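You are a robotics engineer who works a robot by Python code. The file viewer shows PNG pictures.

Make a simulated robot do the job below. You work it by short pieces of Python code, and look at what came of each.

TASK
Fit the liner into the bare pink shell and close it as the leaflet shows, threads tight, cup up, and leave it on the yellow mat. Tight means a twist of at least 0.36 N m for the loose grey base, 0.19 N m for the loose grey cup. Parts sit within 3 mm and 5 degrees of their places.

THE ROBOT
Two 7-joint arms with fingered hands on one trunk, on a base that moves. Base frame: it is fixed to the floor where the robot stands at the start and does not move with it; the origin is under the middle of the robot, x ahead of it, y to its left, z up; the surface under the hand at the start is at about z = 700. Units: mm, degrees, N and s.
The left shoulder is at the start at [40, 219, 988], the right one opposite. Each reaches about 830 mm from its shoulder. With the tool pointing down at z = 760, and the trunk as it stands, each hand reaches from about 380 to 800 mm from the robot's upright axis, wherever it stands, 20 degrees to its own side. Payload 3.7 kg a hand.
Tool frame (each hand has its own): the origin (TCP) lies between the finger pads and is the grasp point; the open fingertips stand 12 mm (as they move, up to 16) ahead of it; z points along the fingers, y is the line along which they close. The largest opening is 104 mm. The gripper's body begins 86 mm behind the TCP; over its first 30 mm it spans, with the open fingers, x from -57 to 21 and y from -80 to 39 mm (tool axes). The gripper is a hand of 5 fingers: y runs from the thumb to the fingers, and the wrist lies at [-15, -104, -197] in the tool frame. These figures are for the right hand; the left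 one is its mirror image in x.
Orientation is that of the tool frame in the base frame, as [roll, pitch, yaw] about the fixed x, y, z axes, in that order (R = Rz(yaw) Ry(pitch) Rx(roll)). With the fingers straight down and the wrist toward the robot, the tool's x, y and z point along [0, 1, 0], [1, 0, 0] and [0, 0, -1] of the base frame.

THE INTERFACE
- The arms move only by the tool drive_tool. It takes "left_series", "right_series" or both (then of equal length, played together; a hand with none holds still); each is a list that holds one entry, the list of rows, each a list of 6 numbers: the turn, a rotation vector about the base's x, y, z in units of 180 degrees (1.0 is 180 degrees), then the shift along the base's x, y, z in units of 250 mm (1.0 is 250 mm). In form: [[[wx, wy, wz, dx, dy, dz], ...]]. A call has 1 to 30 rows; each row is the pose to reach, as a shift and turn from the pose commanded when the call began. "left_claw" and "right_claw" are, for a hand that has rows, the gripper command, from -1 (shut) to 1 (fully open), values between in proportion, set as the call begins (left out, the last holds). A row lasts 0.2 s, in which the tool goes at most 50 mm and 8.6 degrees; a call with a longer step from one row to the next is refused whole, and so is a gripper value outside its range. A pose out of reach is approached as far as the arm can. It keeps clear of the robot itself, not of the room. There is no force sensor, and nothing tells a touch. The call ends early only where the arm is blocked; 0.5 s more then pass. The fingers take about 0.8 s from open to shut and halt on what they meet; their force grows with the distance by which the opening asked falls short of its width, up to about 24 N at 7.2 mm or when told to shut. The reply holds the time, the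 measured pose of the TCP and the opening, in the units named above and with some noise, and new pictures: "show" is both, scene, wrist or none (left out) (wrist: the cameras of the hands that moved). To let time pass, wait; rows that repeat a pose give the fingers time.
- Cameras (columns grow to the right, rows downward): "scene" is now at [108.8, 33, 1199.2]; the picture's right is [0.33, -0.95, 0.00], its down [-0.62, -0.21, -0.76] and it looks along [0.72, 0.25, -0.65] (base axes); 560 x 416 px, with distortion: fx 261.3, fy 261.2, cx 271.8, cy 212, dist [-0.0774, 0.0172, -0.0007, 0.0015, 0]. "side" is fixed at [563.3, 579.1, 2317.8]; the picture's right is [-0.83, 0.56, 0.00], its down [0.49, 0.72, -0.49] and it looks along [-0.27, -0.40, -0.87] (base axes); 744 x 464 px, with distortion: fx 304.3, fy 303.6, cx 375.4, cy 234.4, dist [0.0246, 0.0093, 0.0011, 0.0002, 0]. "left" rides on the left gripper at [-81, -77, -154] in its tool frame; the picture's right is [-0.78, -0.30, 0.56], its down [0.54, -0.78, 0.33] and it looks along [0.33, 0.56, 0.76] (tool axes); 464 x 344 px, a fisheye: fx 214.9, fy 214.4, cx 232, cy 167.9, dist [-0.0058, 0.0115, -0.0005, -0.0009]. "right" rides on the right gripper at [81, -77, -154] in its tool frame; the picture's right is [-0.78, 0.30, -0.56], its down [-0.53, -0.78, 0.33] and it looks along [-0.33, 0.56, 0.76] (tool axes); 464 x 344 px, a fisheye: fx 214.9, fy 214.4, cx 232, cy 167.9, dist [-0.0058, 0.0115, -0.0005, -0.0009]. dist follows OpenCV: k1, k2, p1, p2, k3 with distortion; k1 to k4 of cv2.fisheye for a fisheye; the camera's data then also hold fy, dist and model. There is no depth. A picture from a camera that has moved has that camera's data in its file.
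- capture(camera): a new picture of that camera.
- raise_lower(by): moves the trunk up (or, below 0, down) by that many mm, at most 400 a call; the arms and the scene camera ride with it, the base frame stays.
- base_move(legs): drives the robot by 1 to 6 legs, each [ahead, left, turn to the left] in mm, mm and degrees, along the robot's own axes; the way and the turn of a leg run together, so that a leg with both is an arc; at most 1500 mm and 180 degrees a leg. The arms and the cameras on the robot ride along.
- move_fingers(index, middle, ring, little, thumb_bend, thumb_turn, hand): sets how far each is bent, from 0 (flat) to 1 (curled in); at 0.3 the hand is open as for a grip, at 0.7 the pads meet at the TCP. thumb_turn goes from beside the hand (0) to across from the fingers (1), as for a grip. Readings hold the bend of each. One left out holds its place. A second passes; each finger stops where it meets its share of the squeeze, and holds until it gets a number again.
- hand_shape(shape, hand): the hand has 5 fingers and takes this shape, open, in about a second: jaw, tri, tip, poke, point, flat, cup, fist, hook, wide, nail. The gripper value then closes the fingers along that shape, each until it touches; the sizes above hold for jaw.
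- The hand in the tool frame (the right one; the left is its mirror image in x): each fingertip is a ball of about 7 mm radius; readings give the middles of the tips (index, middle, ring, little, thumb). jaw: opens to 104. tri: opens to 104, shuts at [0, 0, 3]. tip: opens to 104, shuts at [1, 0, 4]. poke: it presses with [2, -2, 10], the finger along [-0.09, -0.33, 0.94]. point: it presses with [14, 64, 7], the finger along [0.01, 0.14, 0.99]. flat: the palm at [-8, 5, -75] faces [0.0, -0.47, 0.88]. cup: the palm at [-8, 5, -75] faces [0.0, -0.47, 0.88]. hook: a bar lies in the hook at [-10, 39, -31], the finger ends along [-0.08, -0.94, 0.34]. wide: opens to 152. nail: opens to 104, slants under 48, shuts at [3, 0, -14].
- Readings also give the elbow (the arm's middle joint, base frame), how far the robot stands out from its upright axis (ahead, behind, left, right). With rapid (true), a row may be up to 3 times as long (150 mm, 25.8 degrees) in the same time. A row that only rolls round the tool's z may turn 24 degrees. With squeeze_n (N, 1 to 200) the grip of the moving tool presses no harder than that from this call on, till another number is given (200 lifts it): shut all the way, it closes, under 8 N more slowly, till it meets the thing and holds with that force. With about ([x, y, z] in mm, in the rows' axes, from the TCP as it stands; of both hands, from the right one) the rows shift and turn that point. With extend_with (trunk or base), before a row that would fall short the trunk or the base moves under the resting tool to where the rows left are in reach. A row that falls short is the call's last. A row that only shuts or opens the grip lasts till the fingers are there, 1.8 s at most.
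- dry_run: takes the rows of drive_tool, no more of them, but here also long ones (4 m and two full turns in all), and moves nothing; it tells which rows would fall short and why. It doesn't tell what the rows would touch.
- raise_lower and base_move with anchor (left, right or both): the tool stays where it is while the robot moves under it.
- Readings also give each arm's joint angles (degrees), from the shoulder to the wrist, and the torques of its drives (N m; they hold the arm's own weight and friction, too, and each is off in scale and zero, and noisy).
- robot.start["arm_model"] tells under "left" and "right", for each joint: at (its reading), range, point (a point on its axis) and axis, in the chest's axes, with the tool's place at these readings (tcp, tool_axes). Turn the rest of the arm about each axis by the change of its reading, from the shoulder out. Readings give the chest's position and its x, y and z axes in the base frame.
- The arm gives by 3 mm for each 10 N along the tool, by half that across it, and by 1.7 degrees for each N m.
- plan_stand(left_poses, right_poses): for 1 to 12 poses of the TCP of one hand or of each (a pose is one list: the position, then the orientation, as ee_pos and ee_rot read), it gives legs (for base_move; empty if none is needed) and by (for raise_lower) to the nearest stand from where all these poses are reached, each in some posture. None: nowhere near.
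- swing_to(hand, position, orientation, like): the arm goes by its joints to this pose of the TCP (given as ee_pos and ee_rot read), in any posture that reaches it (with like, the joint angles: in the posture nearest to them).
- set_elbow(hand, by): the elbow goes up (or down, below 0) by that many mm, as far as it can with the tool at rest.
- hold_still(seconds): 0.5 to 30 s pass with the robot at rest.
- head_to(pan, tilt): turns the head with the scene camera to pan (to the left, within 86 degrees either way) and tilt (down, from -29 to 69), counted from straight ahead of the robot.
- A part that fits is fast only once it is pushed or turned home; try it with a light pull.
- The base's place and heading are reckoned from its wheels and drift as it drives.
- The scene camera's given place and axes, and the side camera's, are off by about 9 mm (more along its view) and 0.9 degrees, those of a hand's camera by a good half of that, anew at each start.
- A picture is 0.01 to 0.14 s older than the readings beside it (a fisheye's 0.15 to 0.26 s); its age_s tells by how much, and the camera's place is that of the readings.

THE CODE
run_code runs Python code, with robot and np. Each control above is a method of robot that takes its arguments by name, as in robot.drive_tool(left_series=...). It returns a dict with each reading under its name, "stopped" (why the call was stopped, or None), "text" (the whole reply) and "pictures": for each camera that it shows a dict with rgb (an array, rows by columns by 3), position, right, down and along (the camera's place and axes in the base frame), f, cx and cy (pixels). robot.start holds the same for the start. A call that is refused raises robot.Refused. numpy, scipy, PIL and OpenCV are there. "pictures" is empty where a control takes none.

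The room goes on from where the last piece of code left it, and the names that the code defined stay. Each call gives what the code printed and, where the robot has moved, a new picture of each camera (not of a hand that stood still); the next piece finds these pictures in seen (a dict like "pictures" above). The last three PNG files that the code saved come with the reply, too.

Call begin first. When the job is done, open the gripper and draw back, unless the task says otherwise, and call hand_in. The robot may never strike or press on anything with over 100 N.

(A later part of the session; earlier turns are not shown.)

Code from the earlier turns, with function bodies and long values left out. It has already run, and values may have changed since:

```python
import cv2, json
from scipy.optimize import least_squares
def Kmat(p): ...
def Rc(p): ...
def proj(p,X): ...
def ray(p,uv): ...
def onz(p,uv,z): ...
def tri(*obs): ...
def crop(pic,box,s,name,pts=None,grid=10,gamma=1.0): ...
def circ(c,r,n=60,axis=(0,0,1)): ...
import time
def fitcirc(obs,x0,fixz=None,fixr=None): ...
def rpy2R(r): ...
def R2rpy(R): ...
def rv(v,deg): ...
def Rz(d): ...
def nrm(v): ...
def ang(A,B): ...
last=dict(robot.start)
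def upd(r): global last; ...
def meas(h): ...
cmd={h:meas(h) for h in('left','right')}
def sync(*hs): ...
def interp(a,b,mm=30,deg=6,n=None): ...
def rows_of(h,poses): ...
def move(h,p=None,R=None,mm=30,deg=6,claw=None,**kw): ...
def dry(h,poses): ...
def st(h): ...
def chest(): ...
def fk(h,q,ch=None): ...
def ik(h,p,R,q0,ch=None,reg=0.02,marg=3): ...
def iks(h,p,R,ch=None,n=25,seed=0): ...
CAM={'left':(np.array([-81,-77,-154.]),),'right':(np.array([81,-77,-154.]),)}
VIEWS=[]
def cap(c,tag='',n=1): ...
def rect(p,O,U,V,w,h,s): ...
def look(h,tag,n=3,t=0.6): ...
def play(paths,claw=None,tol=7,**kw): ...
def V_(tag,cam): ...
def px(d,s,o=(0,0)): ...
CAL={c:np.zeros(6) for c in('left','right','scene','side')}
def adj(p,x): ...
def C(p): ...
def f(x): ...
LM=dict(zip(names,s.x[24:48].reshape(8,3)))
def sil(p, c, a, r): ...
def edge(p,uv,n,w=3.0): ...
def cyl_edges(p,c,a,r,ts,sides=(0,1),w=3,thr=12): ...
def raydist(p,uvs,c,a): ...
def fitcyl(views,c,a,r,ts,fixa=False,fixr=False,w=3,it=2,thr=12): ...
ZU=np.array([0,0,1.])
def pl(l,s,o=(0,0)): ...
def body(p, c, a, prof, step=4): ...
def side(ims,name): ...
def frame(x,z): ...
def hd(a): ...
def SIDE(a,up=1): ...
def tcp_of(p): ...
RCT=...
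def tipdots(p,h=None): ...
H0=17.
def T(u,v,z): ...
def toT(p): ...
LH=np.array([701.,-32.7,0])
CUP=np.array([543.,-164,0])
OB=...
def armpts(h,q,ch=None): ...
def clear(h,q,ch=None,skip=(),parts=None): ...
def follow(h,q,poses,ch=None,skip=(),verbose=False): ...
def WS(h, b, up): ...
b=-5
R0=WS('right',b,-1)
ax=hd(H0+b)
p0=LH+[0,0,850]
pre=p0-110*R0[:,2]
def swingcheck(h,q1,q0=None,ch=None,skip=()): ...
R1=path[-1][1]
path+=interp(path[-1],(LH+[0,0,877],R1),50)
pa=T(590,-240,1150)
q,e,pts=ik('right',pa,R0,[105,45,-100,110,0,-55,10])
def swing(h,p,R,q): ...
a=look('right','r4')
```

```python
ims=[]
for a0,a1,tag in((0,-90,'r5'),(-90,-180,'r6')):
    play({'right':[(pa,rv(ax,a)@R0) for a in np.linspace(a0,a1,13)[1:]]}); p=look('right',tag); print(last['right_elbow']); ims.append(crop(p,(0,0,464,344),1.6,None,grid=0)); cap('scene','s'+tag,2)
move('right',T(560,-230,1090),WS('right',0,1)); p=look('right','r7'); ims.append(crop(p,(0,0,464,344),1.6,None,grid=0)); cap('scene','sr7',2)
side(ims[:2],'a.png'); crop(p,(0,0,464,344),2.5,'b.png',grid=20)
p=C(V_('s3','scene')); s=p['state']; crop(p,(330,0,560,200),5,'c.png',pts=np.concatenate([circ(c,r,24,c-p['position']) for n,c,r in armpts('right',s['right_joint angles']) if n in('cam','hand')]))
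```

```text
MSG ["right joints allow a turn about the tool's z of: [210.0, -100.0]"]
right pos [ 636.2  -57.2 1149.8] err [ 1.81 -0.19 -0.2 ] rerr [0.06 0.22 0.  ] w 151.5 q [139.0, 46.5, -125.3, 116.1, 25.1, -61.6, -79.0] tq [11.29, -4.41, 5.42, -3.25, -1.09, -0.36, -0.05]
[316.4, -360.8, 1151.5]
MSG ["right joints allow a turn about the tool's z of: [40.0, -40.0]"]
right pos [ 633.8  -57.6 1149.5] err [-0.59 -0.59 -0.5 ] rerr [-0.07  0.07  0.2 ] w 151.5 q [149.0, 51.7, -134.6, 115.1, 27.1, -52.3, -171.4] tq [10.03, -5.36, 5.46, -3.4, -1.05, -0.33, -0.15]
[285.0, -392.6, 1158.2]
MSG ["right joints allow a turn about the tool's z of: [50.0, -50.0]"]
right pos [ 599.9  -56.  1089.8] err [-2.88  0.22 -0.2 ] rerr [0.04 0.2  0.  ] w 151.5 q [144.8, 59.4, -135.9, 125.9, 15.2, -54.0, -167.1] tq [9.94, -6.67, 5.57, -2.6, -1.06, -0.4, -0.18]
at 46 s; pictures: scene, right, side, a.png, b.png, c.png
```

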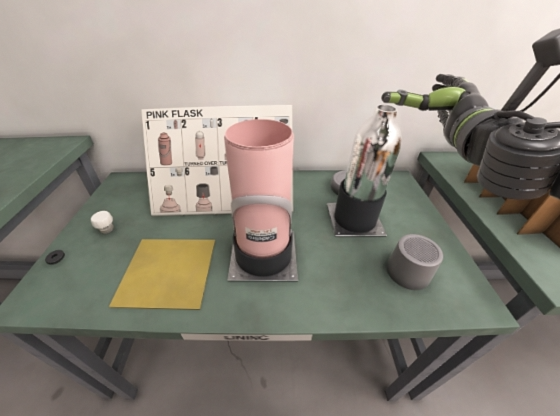

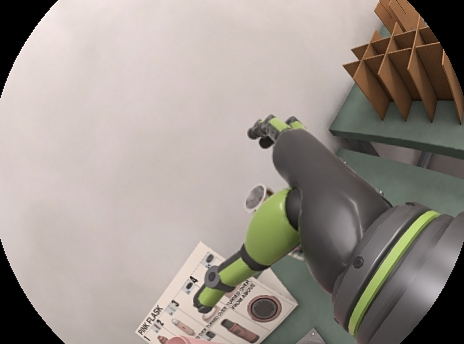

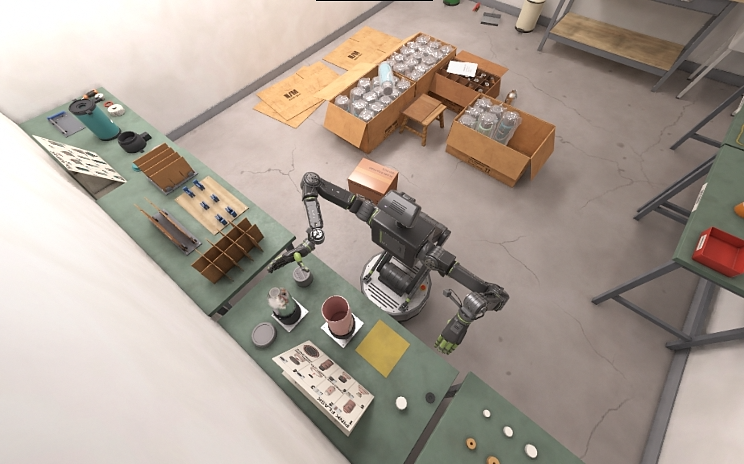

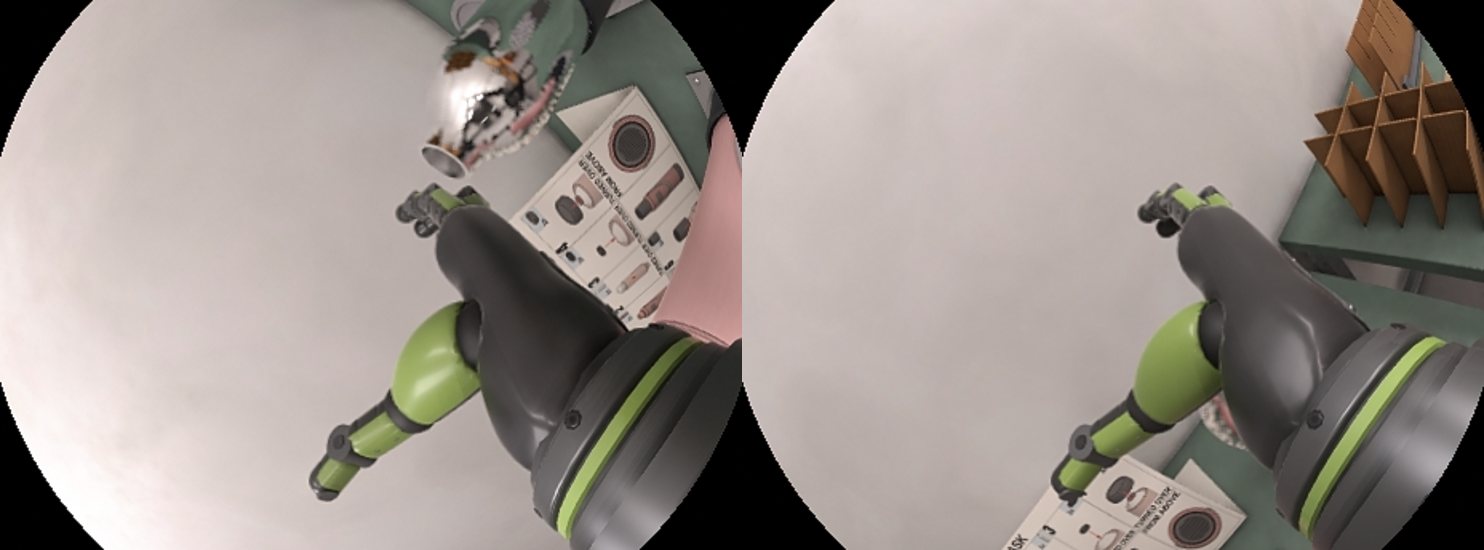

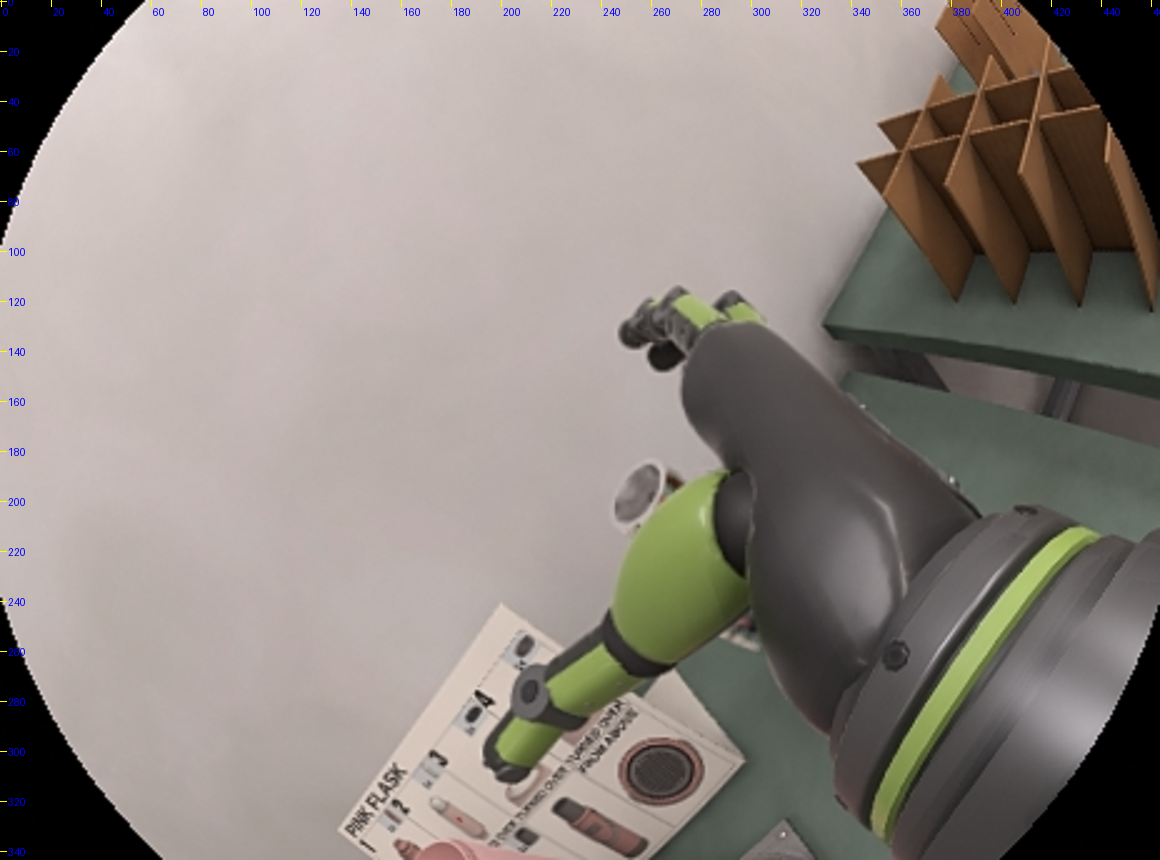

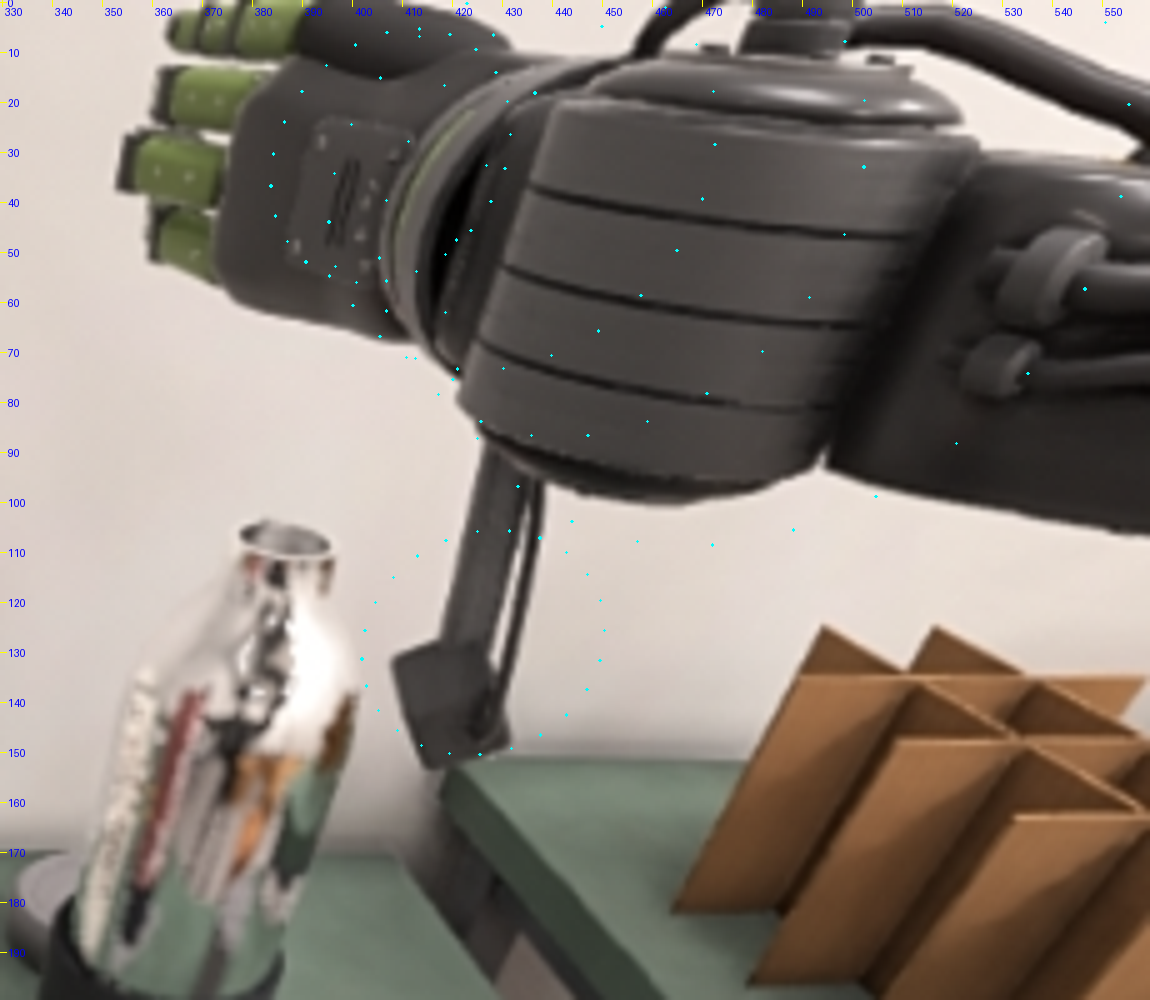

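```python
for p in VIEWS: p.setdefault('stand',0 if abs(p['state']['robot x, y, heading'][2])<5 else 1)
STAND={0:np.zeros(3),1:np.zeros(3)}; CUR=1
# a stand maps the landmark frame to the frame reported at that stand
def toS(X,s): s=STAND[s] if np.isscalar(s) else s; return (np.array(X,float)-[500,100,0])@Rz(s[2]).T+[500+s[0],100+s[1],0]
LO=LM['TL'].copy(); LU=nrm(LM['TR']-LM['TL']); LV=LM['BL']-LM['TL']; LV=nrm(LV-LU*(LV@LU)); LN=np.cross(LV,LU)
def rectf(p,O,U,V,w,h,s):
    u,v=np.meshgrid((np.arange(int(w*s))+.5)/s,(np.arange(int(h*s))+.5)/s)
    X=toS(np.array(O)+u.reshape(-1,1)*np.array(U)+v.reshape(-1,1)*np.array(V),p['stand']); q=proj(p,X).astype(np.float32)
    if p['model']!='fisheye':
        d=X-p['position']; q[(d@p['along'])/np.linalg.norm(d,axis=1)<.5]=-99
    return cv2.remap(np.asarray(p['rgb'],np.float32),q[:,0].reshape(u.shape),q[:,1].reshape(u.shape),cv2.INTER_CUBIC)
ref1=rectf(C(V_('l2','left')),LO,LU,LV,420,300,1).mean(2); ref2=rectf(C(V_('l4','left')),LO,LU,LV,420,300,1).mean(2)
PATCH={}
for i,(u,v,ref) in enumerate([(45,25,ref2),(105,25,ref2),(22,52,ref2),(55,100,ref2),(105,58,ref2),(155,85,ref1),(155,130,ref1),(200,55,ref1),(255,90,ref1),(295,55,ref1),(255,140,ref1),(355,95,ref1),(350,160,ref1),(355,240,ref1),(255,195,ref1),(255,265,ref1),(190,175,ref1),(155,235,ref1),(55,225,ref2),(55,265,ref2),(95,175,ref2),(25,180,ref2)]):
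    PATCH['p%d'%i]=(u,v,ref[v-20:v+20,u-20:u+20].copy()); LM['p%d'%i]=LO+u*LU+v*LV
def peak(m):
    j,i=np.unravel_index(m.argmax(),m.shape)
    if not(0<i<m.shape[1]-1 and 0<j<m.shape[0]-1): return None,0
    dx=(m[j,i-1]-m[j,i+1])/(2*(m[j,i-1]-2*m[j,i]+m[j,i+1])); dy=(m[j-1,i]-m[j+1,i])/(2*(m[j-1,i]-2*m[j,i]+m[j+1,i]))
    return np.array([i+dx,j+dy]),m[j,i]
def find(p0,w=10):
    p=C(p0); o={}; G=rectf(p,LO-40*LU-40*LV,LU,LV,500,380,1).mean(2)
    dist=np.linalg.norm(p['position']-toS(LO+210*LU+150*LV,p['stand'])); sg=np.sqrt(max(0.05,(dist/p['f'])**2-2))*.6
    for k,(u,v,t) in PATCH.items():
        g=G[v+20-w:v+60+w,u+20-w:u+60+w]
        if g.min()<4: continue
        d,sc=peak(cv2.matchTemplate(g,cv2.GaussianBlur(t,(0,0),sg),cv2.TM_CCOEFF_NORMED))
        if sc>.9: o[k]=proj(p,toS(LO+(u+d[0]-w)*LU+(v+d[1]-w)*LV,p['stand']))[0]
    M=[LM['M%d'%i] for i in(1,2,3,4)]
    for i in range(4):
        c=M[i]; a=nrm(M[(i+1)%4]-c); b=nrm(M[i-1]-c); g=rectf(p,c-(30+w)*(a+b),a,b,60+2*w,60+2*w,1)
        if g.max(2).min()<8: continue
        y=(g[...,0]-g[...,2]); t=np.zeros((60,60),np.float32); t[30:,30:]=1; t=cv2.GaussianBlur(t,(0,0),2)
        d,sc=peak(cv2.matchTemplate(np.ascontiguousarray(y),t,cv2.TM_CCOEFF_NORMED))
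        if sc>.975: o['M%d'%(i+1)]=proj(p,toS(c+(d[0]-w)*a+(d[1]-w)*b,p['stand']))[0]
    return o
for p in VIEWS:
    if p['cam']!='side':
        p['obs']=find(p); print(p['tag'],p['cam'],len(p['obs']),[k for k in p['obs'] if k[0]=='M'], np.mean([p['obs'][k]-proj(C(p),toS(LM[k],p['stand']))[0] for k in p['obs']],0) if p['obs'] else '')
```

```text
start left 22 ['M1', 'M2', 'M3', 'M4'] [ 0.07 -0.21]
start right 12 ['M2', 'M3'] [-0.45  0.14]
start scene 18 ['M1', 'M2', 'M3', 'M4'] [-0.16  0.1 ]
l1 left 22 ['M1', 'M2', 'M3', 'M4'] [0.34 0.02]
l2 left 19 ['M2'] [-0.02  0.28]
l2 left 19 ['M2'] [-0.02  0.28]
l3 left 14 ['M1', 'M2', 'M3', 'M4'] [-0.08  0.07]
l4 left 21 ['M1', 'M2', 'M3', 'M4'] [-0.27  0.09]
l5 left 20 ['M1', 'M2', 'M3'] [ 0.66 -0.82]
r1 right 15 ['M1', 'M3'] [-0.21  0.42]
r2 right 12 ['M1', 'M3', 'M4'] [-0.47  0.05]
r3 right 10 ['M3', 'M4'] [0.32 0.31]
s1 scene 18 ['M1', 'M2', 'M3', 'M4'] [-0.17  0.09]
s2 scene 18 ['M1', 'M2', 'M3', 'M4'] [ 1.26 -0.24]
t1 right 5 [] [1.37 1.38]
t1 left 22 ['M1', 'M2', 'M3', 'M4'] [ 1.25 -0.28]
r4 right 0 [] 
s3 scene 18 ['M1', 'M2', 'M3', 'M4'] [ 1.26 -0.24]
r5 right 0 [] 
sr5 scene 18 ['M1', 'M2', 'M3', 'M4'] [ 1.26 -0.23]
r6 right 2 [] [-1.62 -2.68]
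sr6 scene 18 ['M1', 'M2', 'M3', 'M4'] [ 1.26 -0.24]
r7 right 3 [] [-1.69 -2.1 ]
sr7 scene 18 ['M1', 'M2', 'M3', 'M4'] [ 1.28 -0.24]
at 46 s; pictures: none, as the robot has not moved
```

```python
from scipy.sparse import lil_matrix
TIPOBS=[('right',[6,58.2,2.8],(237.5,156),0),('right',[-11,59,4],(249.5,164),0),('right',[-27.5,59.5,-.5],(262.5,170),0),('right',[0,-59.3,1.8],(202.5,270),1),
('left',[-6,58.2,2.8],(220,157.5),0),('left',[11,59,4],(208,166),0),('left',[27.5,59.5,-.5],(194.5,172.5),0),('left',[0,-59.3,1.8],(254,274),1),
('right',[6,82.5,-13.8],(253,132.5),0),('right',[-11,82.6,-13],(265,142.5),0),('right',[0,-83.6,-13.5],(202,303),1)]
def toolcam(h):
    p=dict(V_('t1',h)); p['position']=CAM[h][0]; p['right'],p['down'],p['along']=RCT[h].T; return p
TC={h:toolcam(h) for h in('left','right')}
def BA(verbose=True):
    W=[p for p in VIEWS if len(p.get('obs',{}))>=2 and p['tag'] not in('s3','sr5','sr6')]
    keys=[k for k in LM if k[0] in'Mp']; cs=['left','right','scene']; ss=[s for s in STAND if s!=0]
    nk=len(keys); i1=18; i2=i1+3*len(ss); i3=i2+3*nk; i4=i3+6
    idx=[[keys.index(k) for k in p['obs']] for p in W]; uv=[np.array(list(p['obs'].values())) for p in W]
    mi=[keys.index('M%d'%i) for i in(1,2,3,4)]; pi=[i for i,k in enumerate(keys) if k[0]=='p']
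    def f(x):
        cal=x[:18].reshape(3,6); S={0:np.zeros(3),**dict(zip(ss,x[i1:i2].reshape(-1,3)))}; X=x[i2:i3].reshape(-1,3); off=x[i3:i4].reshape(2,3); dv=x[i4:].reshape(-1,6); out=[]
        for p,ii,u,d in zip(W,idx,uv,dv):
            out.append(((proj(adj(p,cal[cs.index(p['cam'])]+d),toS(X[ii],S[p['stand']]))-u)/.25).ravel())
        for h,t,u,k in TIPOBS: out.append((proj(adj(TC[h],cal[cs.index(h)]),np.array(t)+off[k]*[1 if h=='right' else -1,1,1])[0]-u)/1.2)
        out+=[(cal/np.array([[3,3,3,.35,.35,.35]]*2+[[5,5,7,.6,.6,.6]])).ravel(),(dv/np.array([.8,.8,.8,.08,.08,.08])).ravel(),(X[mi,2]-X[mi,2].mean())/.2,off.ravel()/1.5]
        Y=X[pi]-X[pi].mean(0); n=np.linalg.svd(Y,full_matrices=False)[2][2]; out.append(Y@n*np.sign(n[2])/.3)
        return np.concatenate(out)
    x0=np.r_[np.concatenate([CAL[c] for c in cs]),np.concatenate([STAND[s] for s in ss]),np.concatenate([LM[k] for k in keys]),np.zeros(6),np.zeros(6*len(W))]
    s=least_squares(f,x0,loss='soft_l1',f_scale=2,x_scale='jac',max_nfev=15); x=s.x
    sd=np.sqrt(np.diag(np.linalg.inv(s.jac.T@s.jac)))
    for i,c in enumerate(cs): CAL[c]=x[6*i:6*i+6]; print(c,CAL[c],sd[6*i:6*i+6])
    for k,v in zip(ss,x[i1:i2].reshape(-1,3)): STAND[k]=v
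    for k,v in zip(keys,x[i2:i3].reshape(-1,3)): LM[k]=v
    print(STAND,x[i3:i4]); print(np.array([LM['M%d'%i] for i in(1,2,3,4)])); n=sum(2*len(i) for i in idx); print('rms',np.sqrt(np.mean(s.fun[:n]**2))*.25,'tips',s.fun[n:n+22]*1.2)
    if verbose:
        for p,d in zip(W,x[i4:].reshape(-1,6)): print(p['tag'],p['cam'],d)
t0=time.time(); BA(); print(time.time()-t0)
```

```text
left [ 0.16  1.07  2.25  0.23  0.11 -0.36] [1.   0.98 1.17 0.1  0.1  0.09]
right [ 2.69 -1.27 -4.   -0.26 -0.02  0.42] [1.06 1.17 1.15 0.11 0.11 0.09]
scene [-3.85  1.71 -6.78 -0.77  0.24  0.37] [1.63 1.93 1.53 0.14 0.14 0.11]
{0: array([0., 0., 0.]), 1: array([ 0.8 , -1.6 , -0.17])} [-49.74 -72.08  -0.42  39.85 -18.86   0.73]
[[454.43 506.48 702.49]
 [511.55 316.09 702.54]
 [320.64 258.63 702.51]
 [263.43 449.47 702.51]]
rms 0.07458827157778995 tips [  2.65  13.24   2.03   0.29   1.39 -12.89  -0.04   0.76   0.41  10.98   0.87  -2.46   1.82 -16.24   4.79  -0.44 -20.53   8.14 -20.05  -5.19  24.41  -6.01]
start left [-0.09  0.58 -0.32 -0.03 -0.02  0.1 ]
start right [ 0.02 -0.06  0.27  0.01  0.02 -0.01]
start scene [ 0.2  -0.03 -0.14  0.    0.01  0.03]
l1 left [-0.36 -0.06  0.23  0.01 -0.04  0.02]
l2 left [-0.01 -0.38  0.2   0.03 -0.01  0.01]
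l2 left [-0.01 -0.38  0.19  0.03 -0.01  0.01]
l3 left [ 0.09  0.34 -1.51  0.02  0.   -0.03]
l4 left [ 0.25  0.38 -0.52  0.    0.06 -0.05]
l5 left [-0.85  1.22  0.06 -0.1  -0.09 -0.07]
r1 right [-0.01 -0.45 -0.3   0.06  0.   -0.04]
r2 right [-0.13 -0.43  0.3  -0.05 -0.02  0.04]
r3 right [-0.79 -0.39 -0.01 -0.04 -0.11  0.02]
s1 scene [ 0.26 -0.01 -0.33  0.    0.01  0.02]
s2 scene [-0.09 -0.09 -0.03  0.01 -0.05 -0.05]
t1 right [-0.2  -0.64 -0.5   0.09 -0.05  0.03]
t1 left [-0.46 -0.83  0.92  0.03 -0.14  0.  ]
r6 right [ 1.04  0.85 -0.69 -0.12  0.08 -0.06]
r7 right [ 1.67  0.55 -0.32 -0.05  0.12 -0.08]
sr7 scene [-0.11 -0.05 -0.09  0.01 -0.05 -0.04]
24.10921025276184
at 46 s; pictures: none, as the robot has not moved
```

```python
for h in TC: TC[h]['right'],TC[h]['down'],TC[h]['along']=RCT[h]
BA(False)
for p in VIEWS:
    if p['tag'] in('r4','r5','r6','r7'): p['obs']=find(p,14); print(p['tag'],len(p['obs']))
def CW(p):
    # calibrated camera, expressed in the frame of the current stand
    q=C(p); s=STAND[p['stand']]; c=STAND[CUR]; R=Rz(c[2]-s[2]); o=np.array([500,100,0.])
    q['position']=R@(q['position']-o-[s[0],s[1],0])+o+[c[0],c[1],0]
    for k in('right','down','along'): q[k]=R@q[k]
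    return q
_cap=cap
def cap(c,tag='',n=1):
    p=_cap(c,tag,n); p['stand']=CUR; return p
vs2=[CW(V_(*k)) for k in[('s2','scene'),('s1','scene'),('start','right'),('r1','right'),('r2','right'),('r3','right'),('t1','right')]]
print('holder',fitcyl(vs2,[701,-33,755],ZU,59,np.arange(-30,35,6),fixa=True,w=3,it=2))
vs=[CW(V_(*k)) for k in[('s2','scene'),('s1','scene'),('start','right'),('r1','right'),('r2','right'),('r3','right'),('t1','right'),('start','left'),('l1','left'),('l5','left'),('l3','left'),('t1','left')]]
print('shell',fitcyl(vs,[501,177,960],ZU,59.5,np.arange(-50,45,8),w=3,it=2))
print('mouth',tri((CW(V_('s2','scene')),(386.7,107.7)),(CW(V_('r4','right')),(119.7,125.7)),(CW(V_('r5','right')),(277.5,100.5)),(CW(V_('t1','right')),(209.5,63.5)),(CW(V_('start','right')),(313.5,105))))
ims=[crop(V_('r4','right'),(0,20,150,160),5,None),crop(V_('r5','right'),(250,0,390,130),5,None)]; side(ims,'a.png')
```

```text
left [ 1.74 -0.95 -0.49  0.29 -0.18 -0.3 ] [0.8  0.82 1.03 0.1  0.09 0.09]
right [ 5.7  -1.09 -4.52 -0.19 -0.09  0.4 ] [0.86 0.95 0.98 0.1  0.1  0.08]
scene [-0.3   1.27 -9.14 -0.65  0.14  0.39] [1.53 1.88 1.39 0.14 0.13 0.1 ]
{0: array([0., 0., 0.]), 1: array([ 0.26, -2.46, -0.23])} [-0.35  0.2  -0.43 -0.25 -1.42 -0.4 ]
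[[455.26 504.88 704.53]
 [512.44 314.26 704.53]
 [321.36 256.77 704.38]
 [264.01 447.62 704.49]]
rms 0.06156131943805722 tips [ 0.12 -0.11 -0.15  0.37  0.77  0.64  0.32  0.45 -0.03 -0.41  0.33 -0.25 -0.12 -0.37 -0.36  0.36 -0.1   0.45 -0.88 -0.18 -0.6  -1.72]
r4 0
r5 11
r6 2
r7 8
holder (array([701.27, -38.46, 755.  ]), array([0., 0., 1.]), np.float64(59.436350684138546), [(22, 0.27), (22, 0.17), (18, 0.27), (22, 0.22), (22, 0.48), (22, 0.49), (22, 0.44)])
shell (array([502.83, 173.52, 960.  ]), array([-0., -0.,  1.]), np.float64(59.939127285286936), [(20, 0.34), (19, 0.34), (24, 0.47), (23, 0.18), (20, 0.11), (21, 1.18), (21, 0.21), (20, 0.38), (23, 0.78), (20, 1.57), (14, 0.72), (5, 0.06)])
mouth (array([ 688.59,  -42.99, 1023.55]), [array([-0.4,  0.1]), array([-0.7, -0.7]), array([-0.3,  0.4]), array([ 0.3, -0.2]), array([0.4, 0.4])])
at 46 s; pictures: a.png
```

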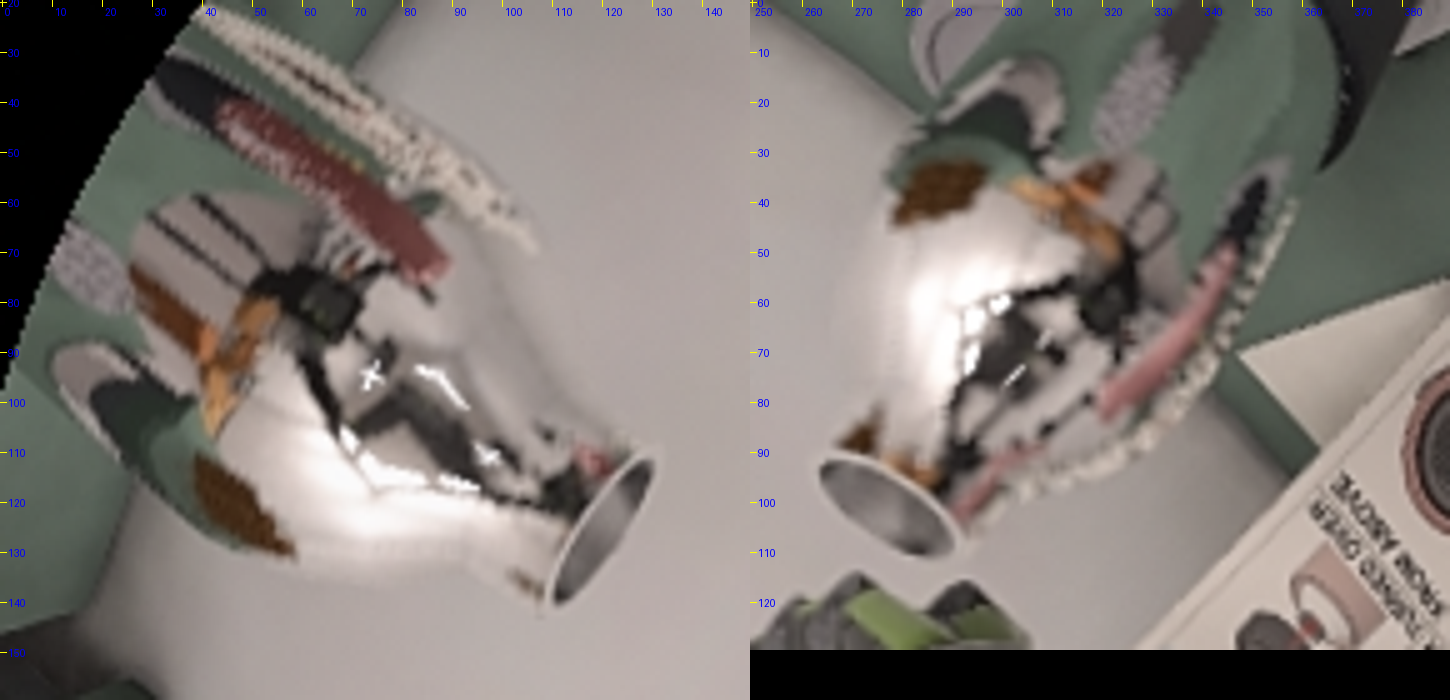

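```python
BA(False)
move('right',pa,rv(ax,-180)@R0)
play({'right':[(pa,rv(ax,a)@R0) for a in np.linspace(-180,0,25)[1:]]})
LH=np.array([701.3,-38.5,0]); SH=np.array([502.8,173.5,0]); TZ=704.
p0=np.array([697.8,-39.7,852]); pre=p0-120*R0[:,2]
move('right',pre+[0,0,290],R0); move('right',pre+[0,0,110],R0); a=look('right','r8'); print(last['right_elbow'],clear('right',last['right_joint angles']))
move('right',pre+[0,0,10],R0,mm=20); b_=look('right','r9'); print(last['right_elbow'],clear('right',last['right_joint angles']))
s=cap('scene','s4',3)
mo=tri((CW(V_('s2','scene')),(386.7,107.7)),(CW(V_('r4','right')),(119.7,125.7)),(CW(V_('r5','right')),(277.5,100.5)),(CW(V_('t1','right')),(209.5,63.5)),(CW(V_('start','right')),(313.5,105)))[0]; print(mo)
la=nrm(LH+[0,0,785]-mo)
LIN=[(0,22),(18,22),(30,27),(55,43),(68,48),(80,49.5),(262,49.5),(281,45.7),(297,35),(308,19),(311.5,0)]
for p,n in((a,'a.png'),(b_,'b.png')): crop(p,(0,0,464,344),3,n,pts=np.r_[body(CW(p),mo,la,LIN),circ(LH+[0,0,812],59.4)],grid=20) if 0 else crop(CW(p),(0,0,464,344),3,n,pts=np.r_[body(CW(p),mo,la,LIN),circ(LH+[0,0,812],59.4)],grid=20)
```

```text
left [ 1.7  -0.86 -0.85  0.32 -0.21 -0.29] [0.75 0.8  0.95 0.1  0.09 0.08]
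right [ 5.69 -0.58 -4.76 -0.13 -0.03  0.41] [0.69 0.78 0.91 0.08 0.08 0.07]
scene [-0.13  1.53 -9.79 -0.61  0.16  0.39] [1.48 1.85 1.33 0.13 0.13 0.1 ]
{0: array([0., 0., 0.]), 1: array([ 0.08, -2.83, -0.26])} [-0.6   0.16 -0.5  -0.41 -1.64 -0.48]
[[455.51 505.1  704.46]
 [512.71 314.28 704.46]
 [321.44 256.73 704.27]
 [264.04 447.76 704.39]]
rms 0.06247744877500062 tips [ 0.1  -0.24 -0.18  0.24  0.72  0.51  0.27  0.31 -0.07 -0.24  0.31 -0.09 -0.11 -0.22 -0.37  0.47 -0.15  0.36 -0.94 -0.28 -0.62 -1.87]
MSG ["right joints allow a turn about the tool's z of: [40.0, -40.0]"]
MSG ["right joints allow a turn about the tool's z of: [230.0, -190.0]"]
MSG ["right joints allow a turn about the tool's z of: [190.0, -180.0]"]
MSG ["right joints allow a turn about the tool's z of: [180.0, -170.0]"]
right pos [589.5  11.5 965.3] err [0.46 0.49 3.3 ] rerr [-0.18  0.24 -0.1 ] w 151.5 q [93.5, 37.2, -94.7, 121.9, 1.2, -89.3, 3.7] tq [13.25, -0.23, 5.97, -0.06, -1.26, -0.23, 0.04]
[401.3, -293.7, 999.7] (39, 'fing', 'shell')
MSG ["right joints allow a turn about the tool's z of: [180.0, -170.0]"]
right pos [588.1  11.5 862.8] err [-0.94  0.49  0.8 ] rerr [-0.14  0.26 -0.1 ] w 151.5 q [80.6, 35.7, -101.8, 118.2, -15.1, -89.5, 11.5] tq [14.02, 1.01, 5.82, 1.3, -1.21, -0.38, 0.05]
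[400.6, -285.7, 942.2] (38, 'fing', 'shell')
[ 687.61  -43.4  1024.19]
at 59 s; pictures: scene, right, side, a.png, b.png
```

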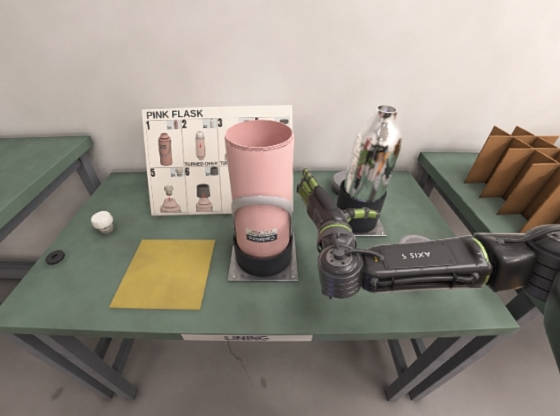

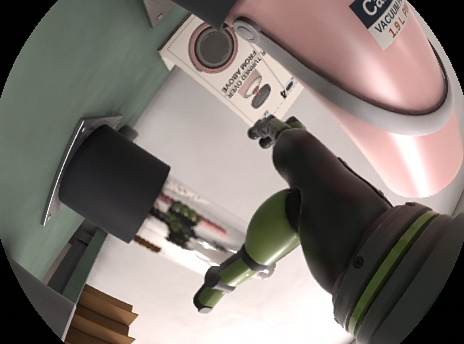

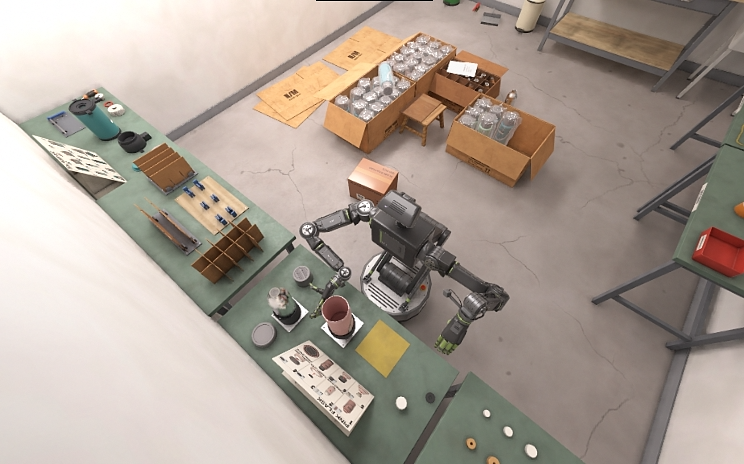

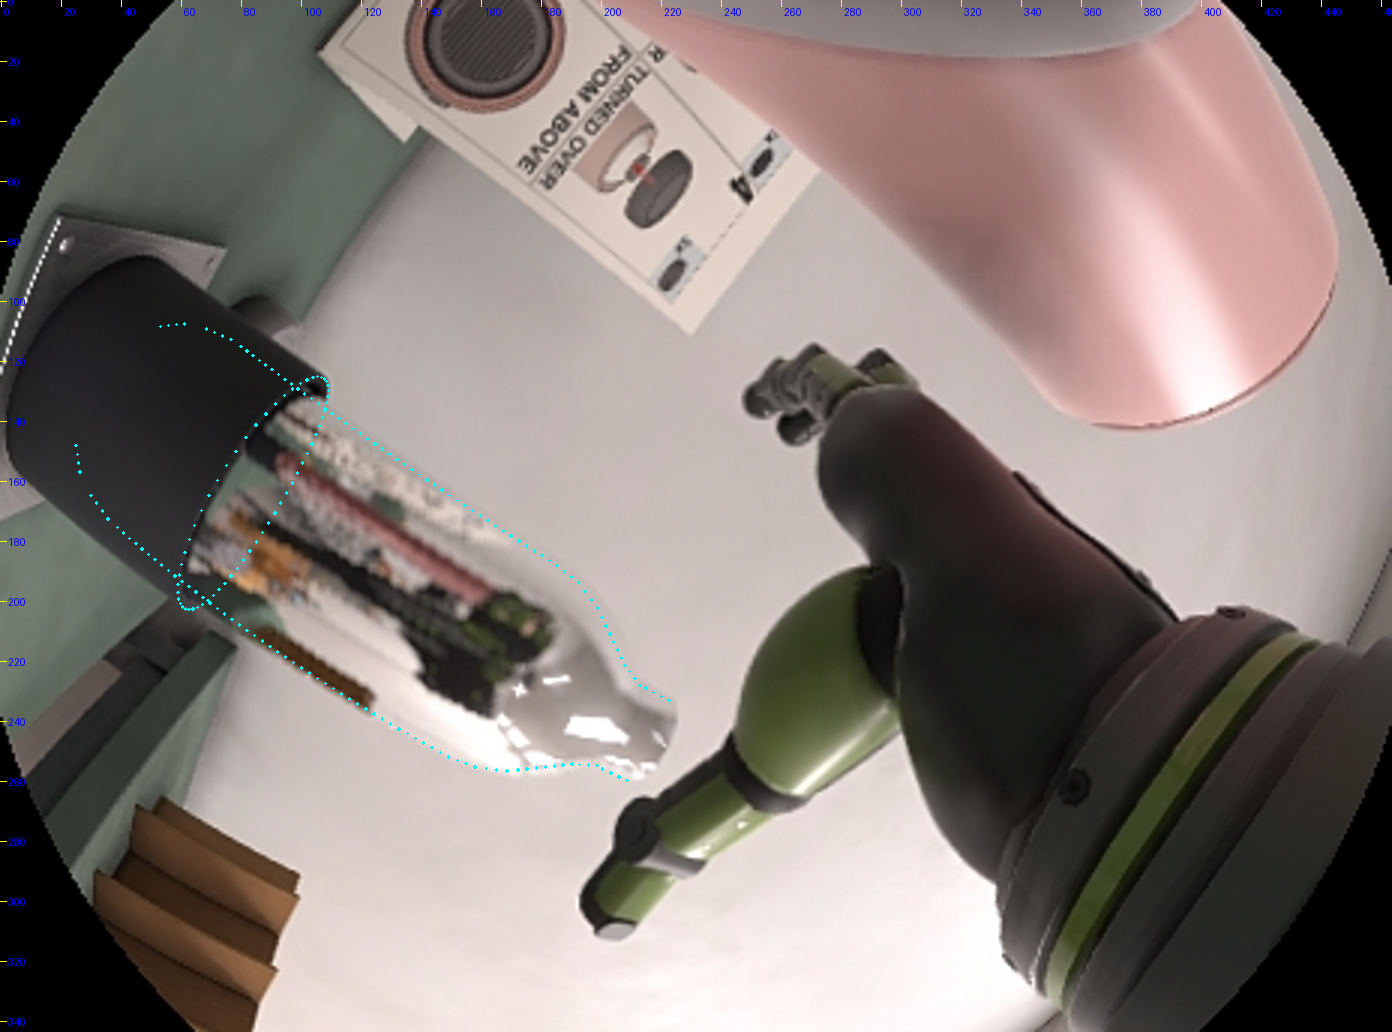

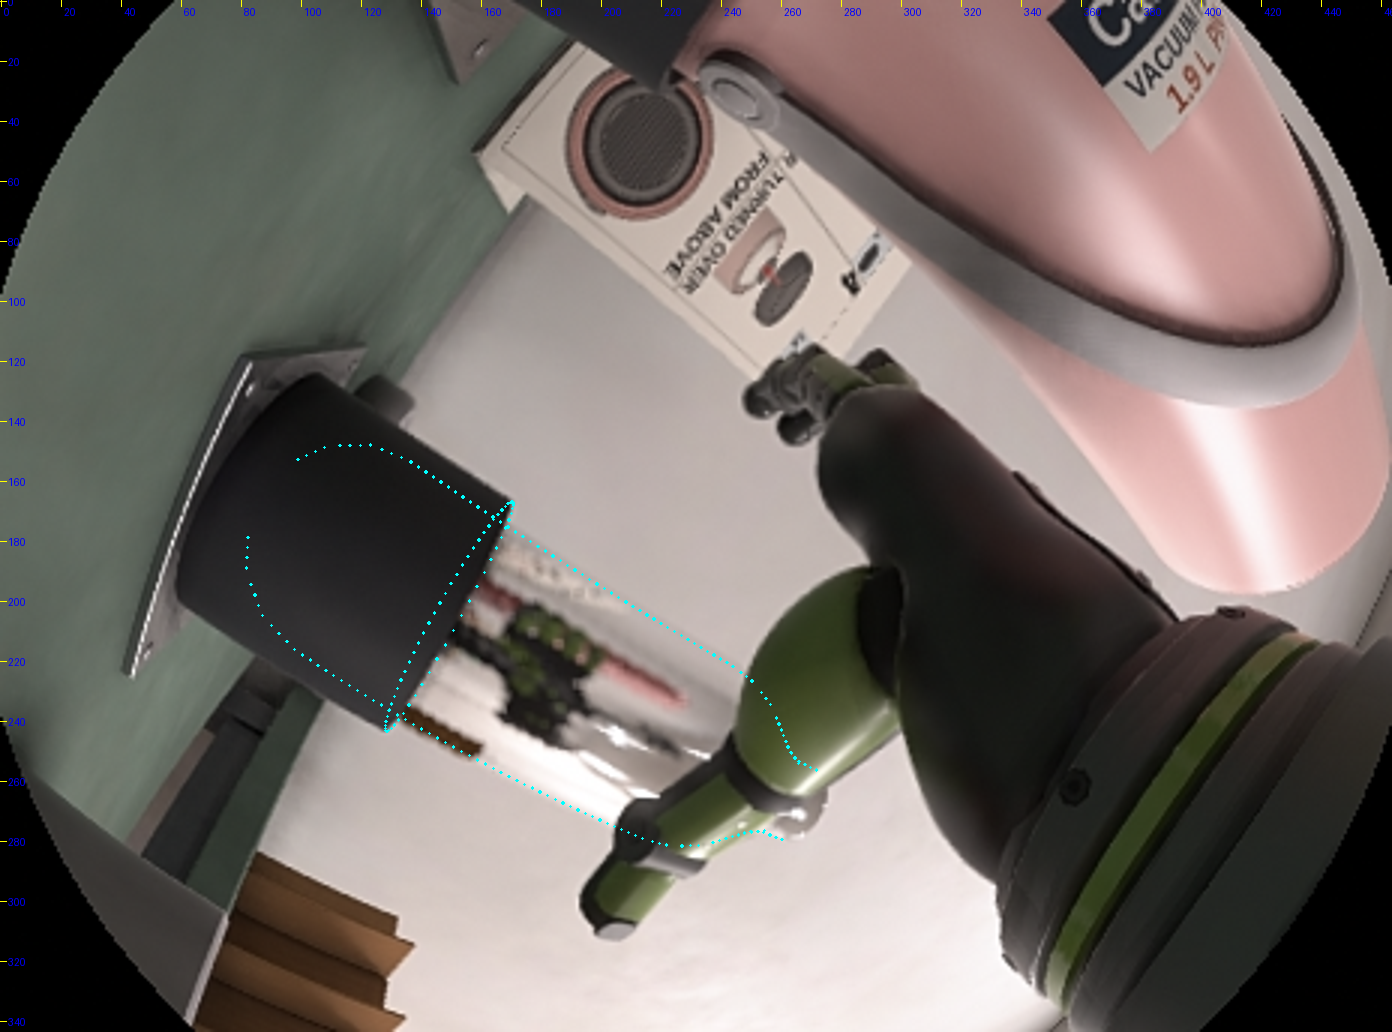

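```python
def align(a,b):
    a=nrm(a);b=nrm(b); c=np.cross(a,b); s=np.linalg.norm(c)
    return np.eye(3) if s<1e-9 else rv(c,np.degrees(np.arctan2(s,a@b)))
OB.update(shell=(SH,62,1024),lholder=(LH,60,815),cup=(CUP+[0,-5,0],50,784))
Rg=align([0,0,-1],la)@R0
cg=mo+la*(mo[2]-856)/-la[2]; pg=cg+8*Rg[:,2]; print(cg,pg)
move('right',pg-80*Rg[:,2],Rg,mm=15); move('right',pg,Rg,mm=12); st('right')
def claw(h,c,n=3,**kw):
    play({h:[cmd[h]]*n},{h:c},**kw); print(h,'w',last[h+'_width'],'tips',last[h+'_fingertips'],'bend',last[h+'_bend'])
claw('right',0.55)
a=look('right','g0'); print(clear('right',last['right_joint angles'],skip=('liner','lholder')))
crop(CW(a),(0,0,464,344),3,'a.png',pts=np.r_[body(CW(a),mo,la,LIN),tipdots(a) if 0 else circ(LH+[0,0,815],59.4)],grid=20)
s=cap('scene','s5',2); crop(s,(290,80,470,300),5,'b.png')
```

```text
[697.24 -39.95 856.  ] [704.48 -43.34 856.35]
MSG ["right joints allow a turn about the tool's z of: [180.0, -170.0]"]
MSG ["right joints allow a turn about the tool's z of: [160.0, -210.0]"]
right pos [704.8 -43.6 855.7] err [ 0.32 -0.26 -0.65] rerr [-0.06 -0.15 -0.1 ] w 151.5 q [82.6, 42.4, -104.0, 99.2, -21.1, -66.1, 21.6] tq [14.55, 0.37, 6.37, 0.72, -1.11, -0.65, 0.03]
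MSG ["right joints allow a turn about the tool's z of: [160.0, -210.0]"]
right w 117.6 tips [[6.4, 64.8, -0.4], [-10.9, 66.1, 0.3], [-27.6, 67.5, -2.8], [-43.1, 62.4, -23.8], [-0.5, -66.0, -1.1]] bend [0.27, 0.27, 0.25, 0.23, 0.09, 0.97]
right pos [704.7 -43.5 855.7] err [ 0.22 -0.16 -0.65] rerr [-0.06 -0.15 -0.1 ] w 117.5 q [82.6, 42.4, -104.0, 99.2, -21.1, -66.1, 21.6] tq [14.92, 0.77, 6.31, 0.57, -1.06, -0.58, 0.03]
(32, 'cam', 'table')
at 65 s; pictures: scene, right, side, a.png, b.png
```

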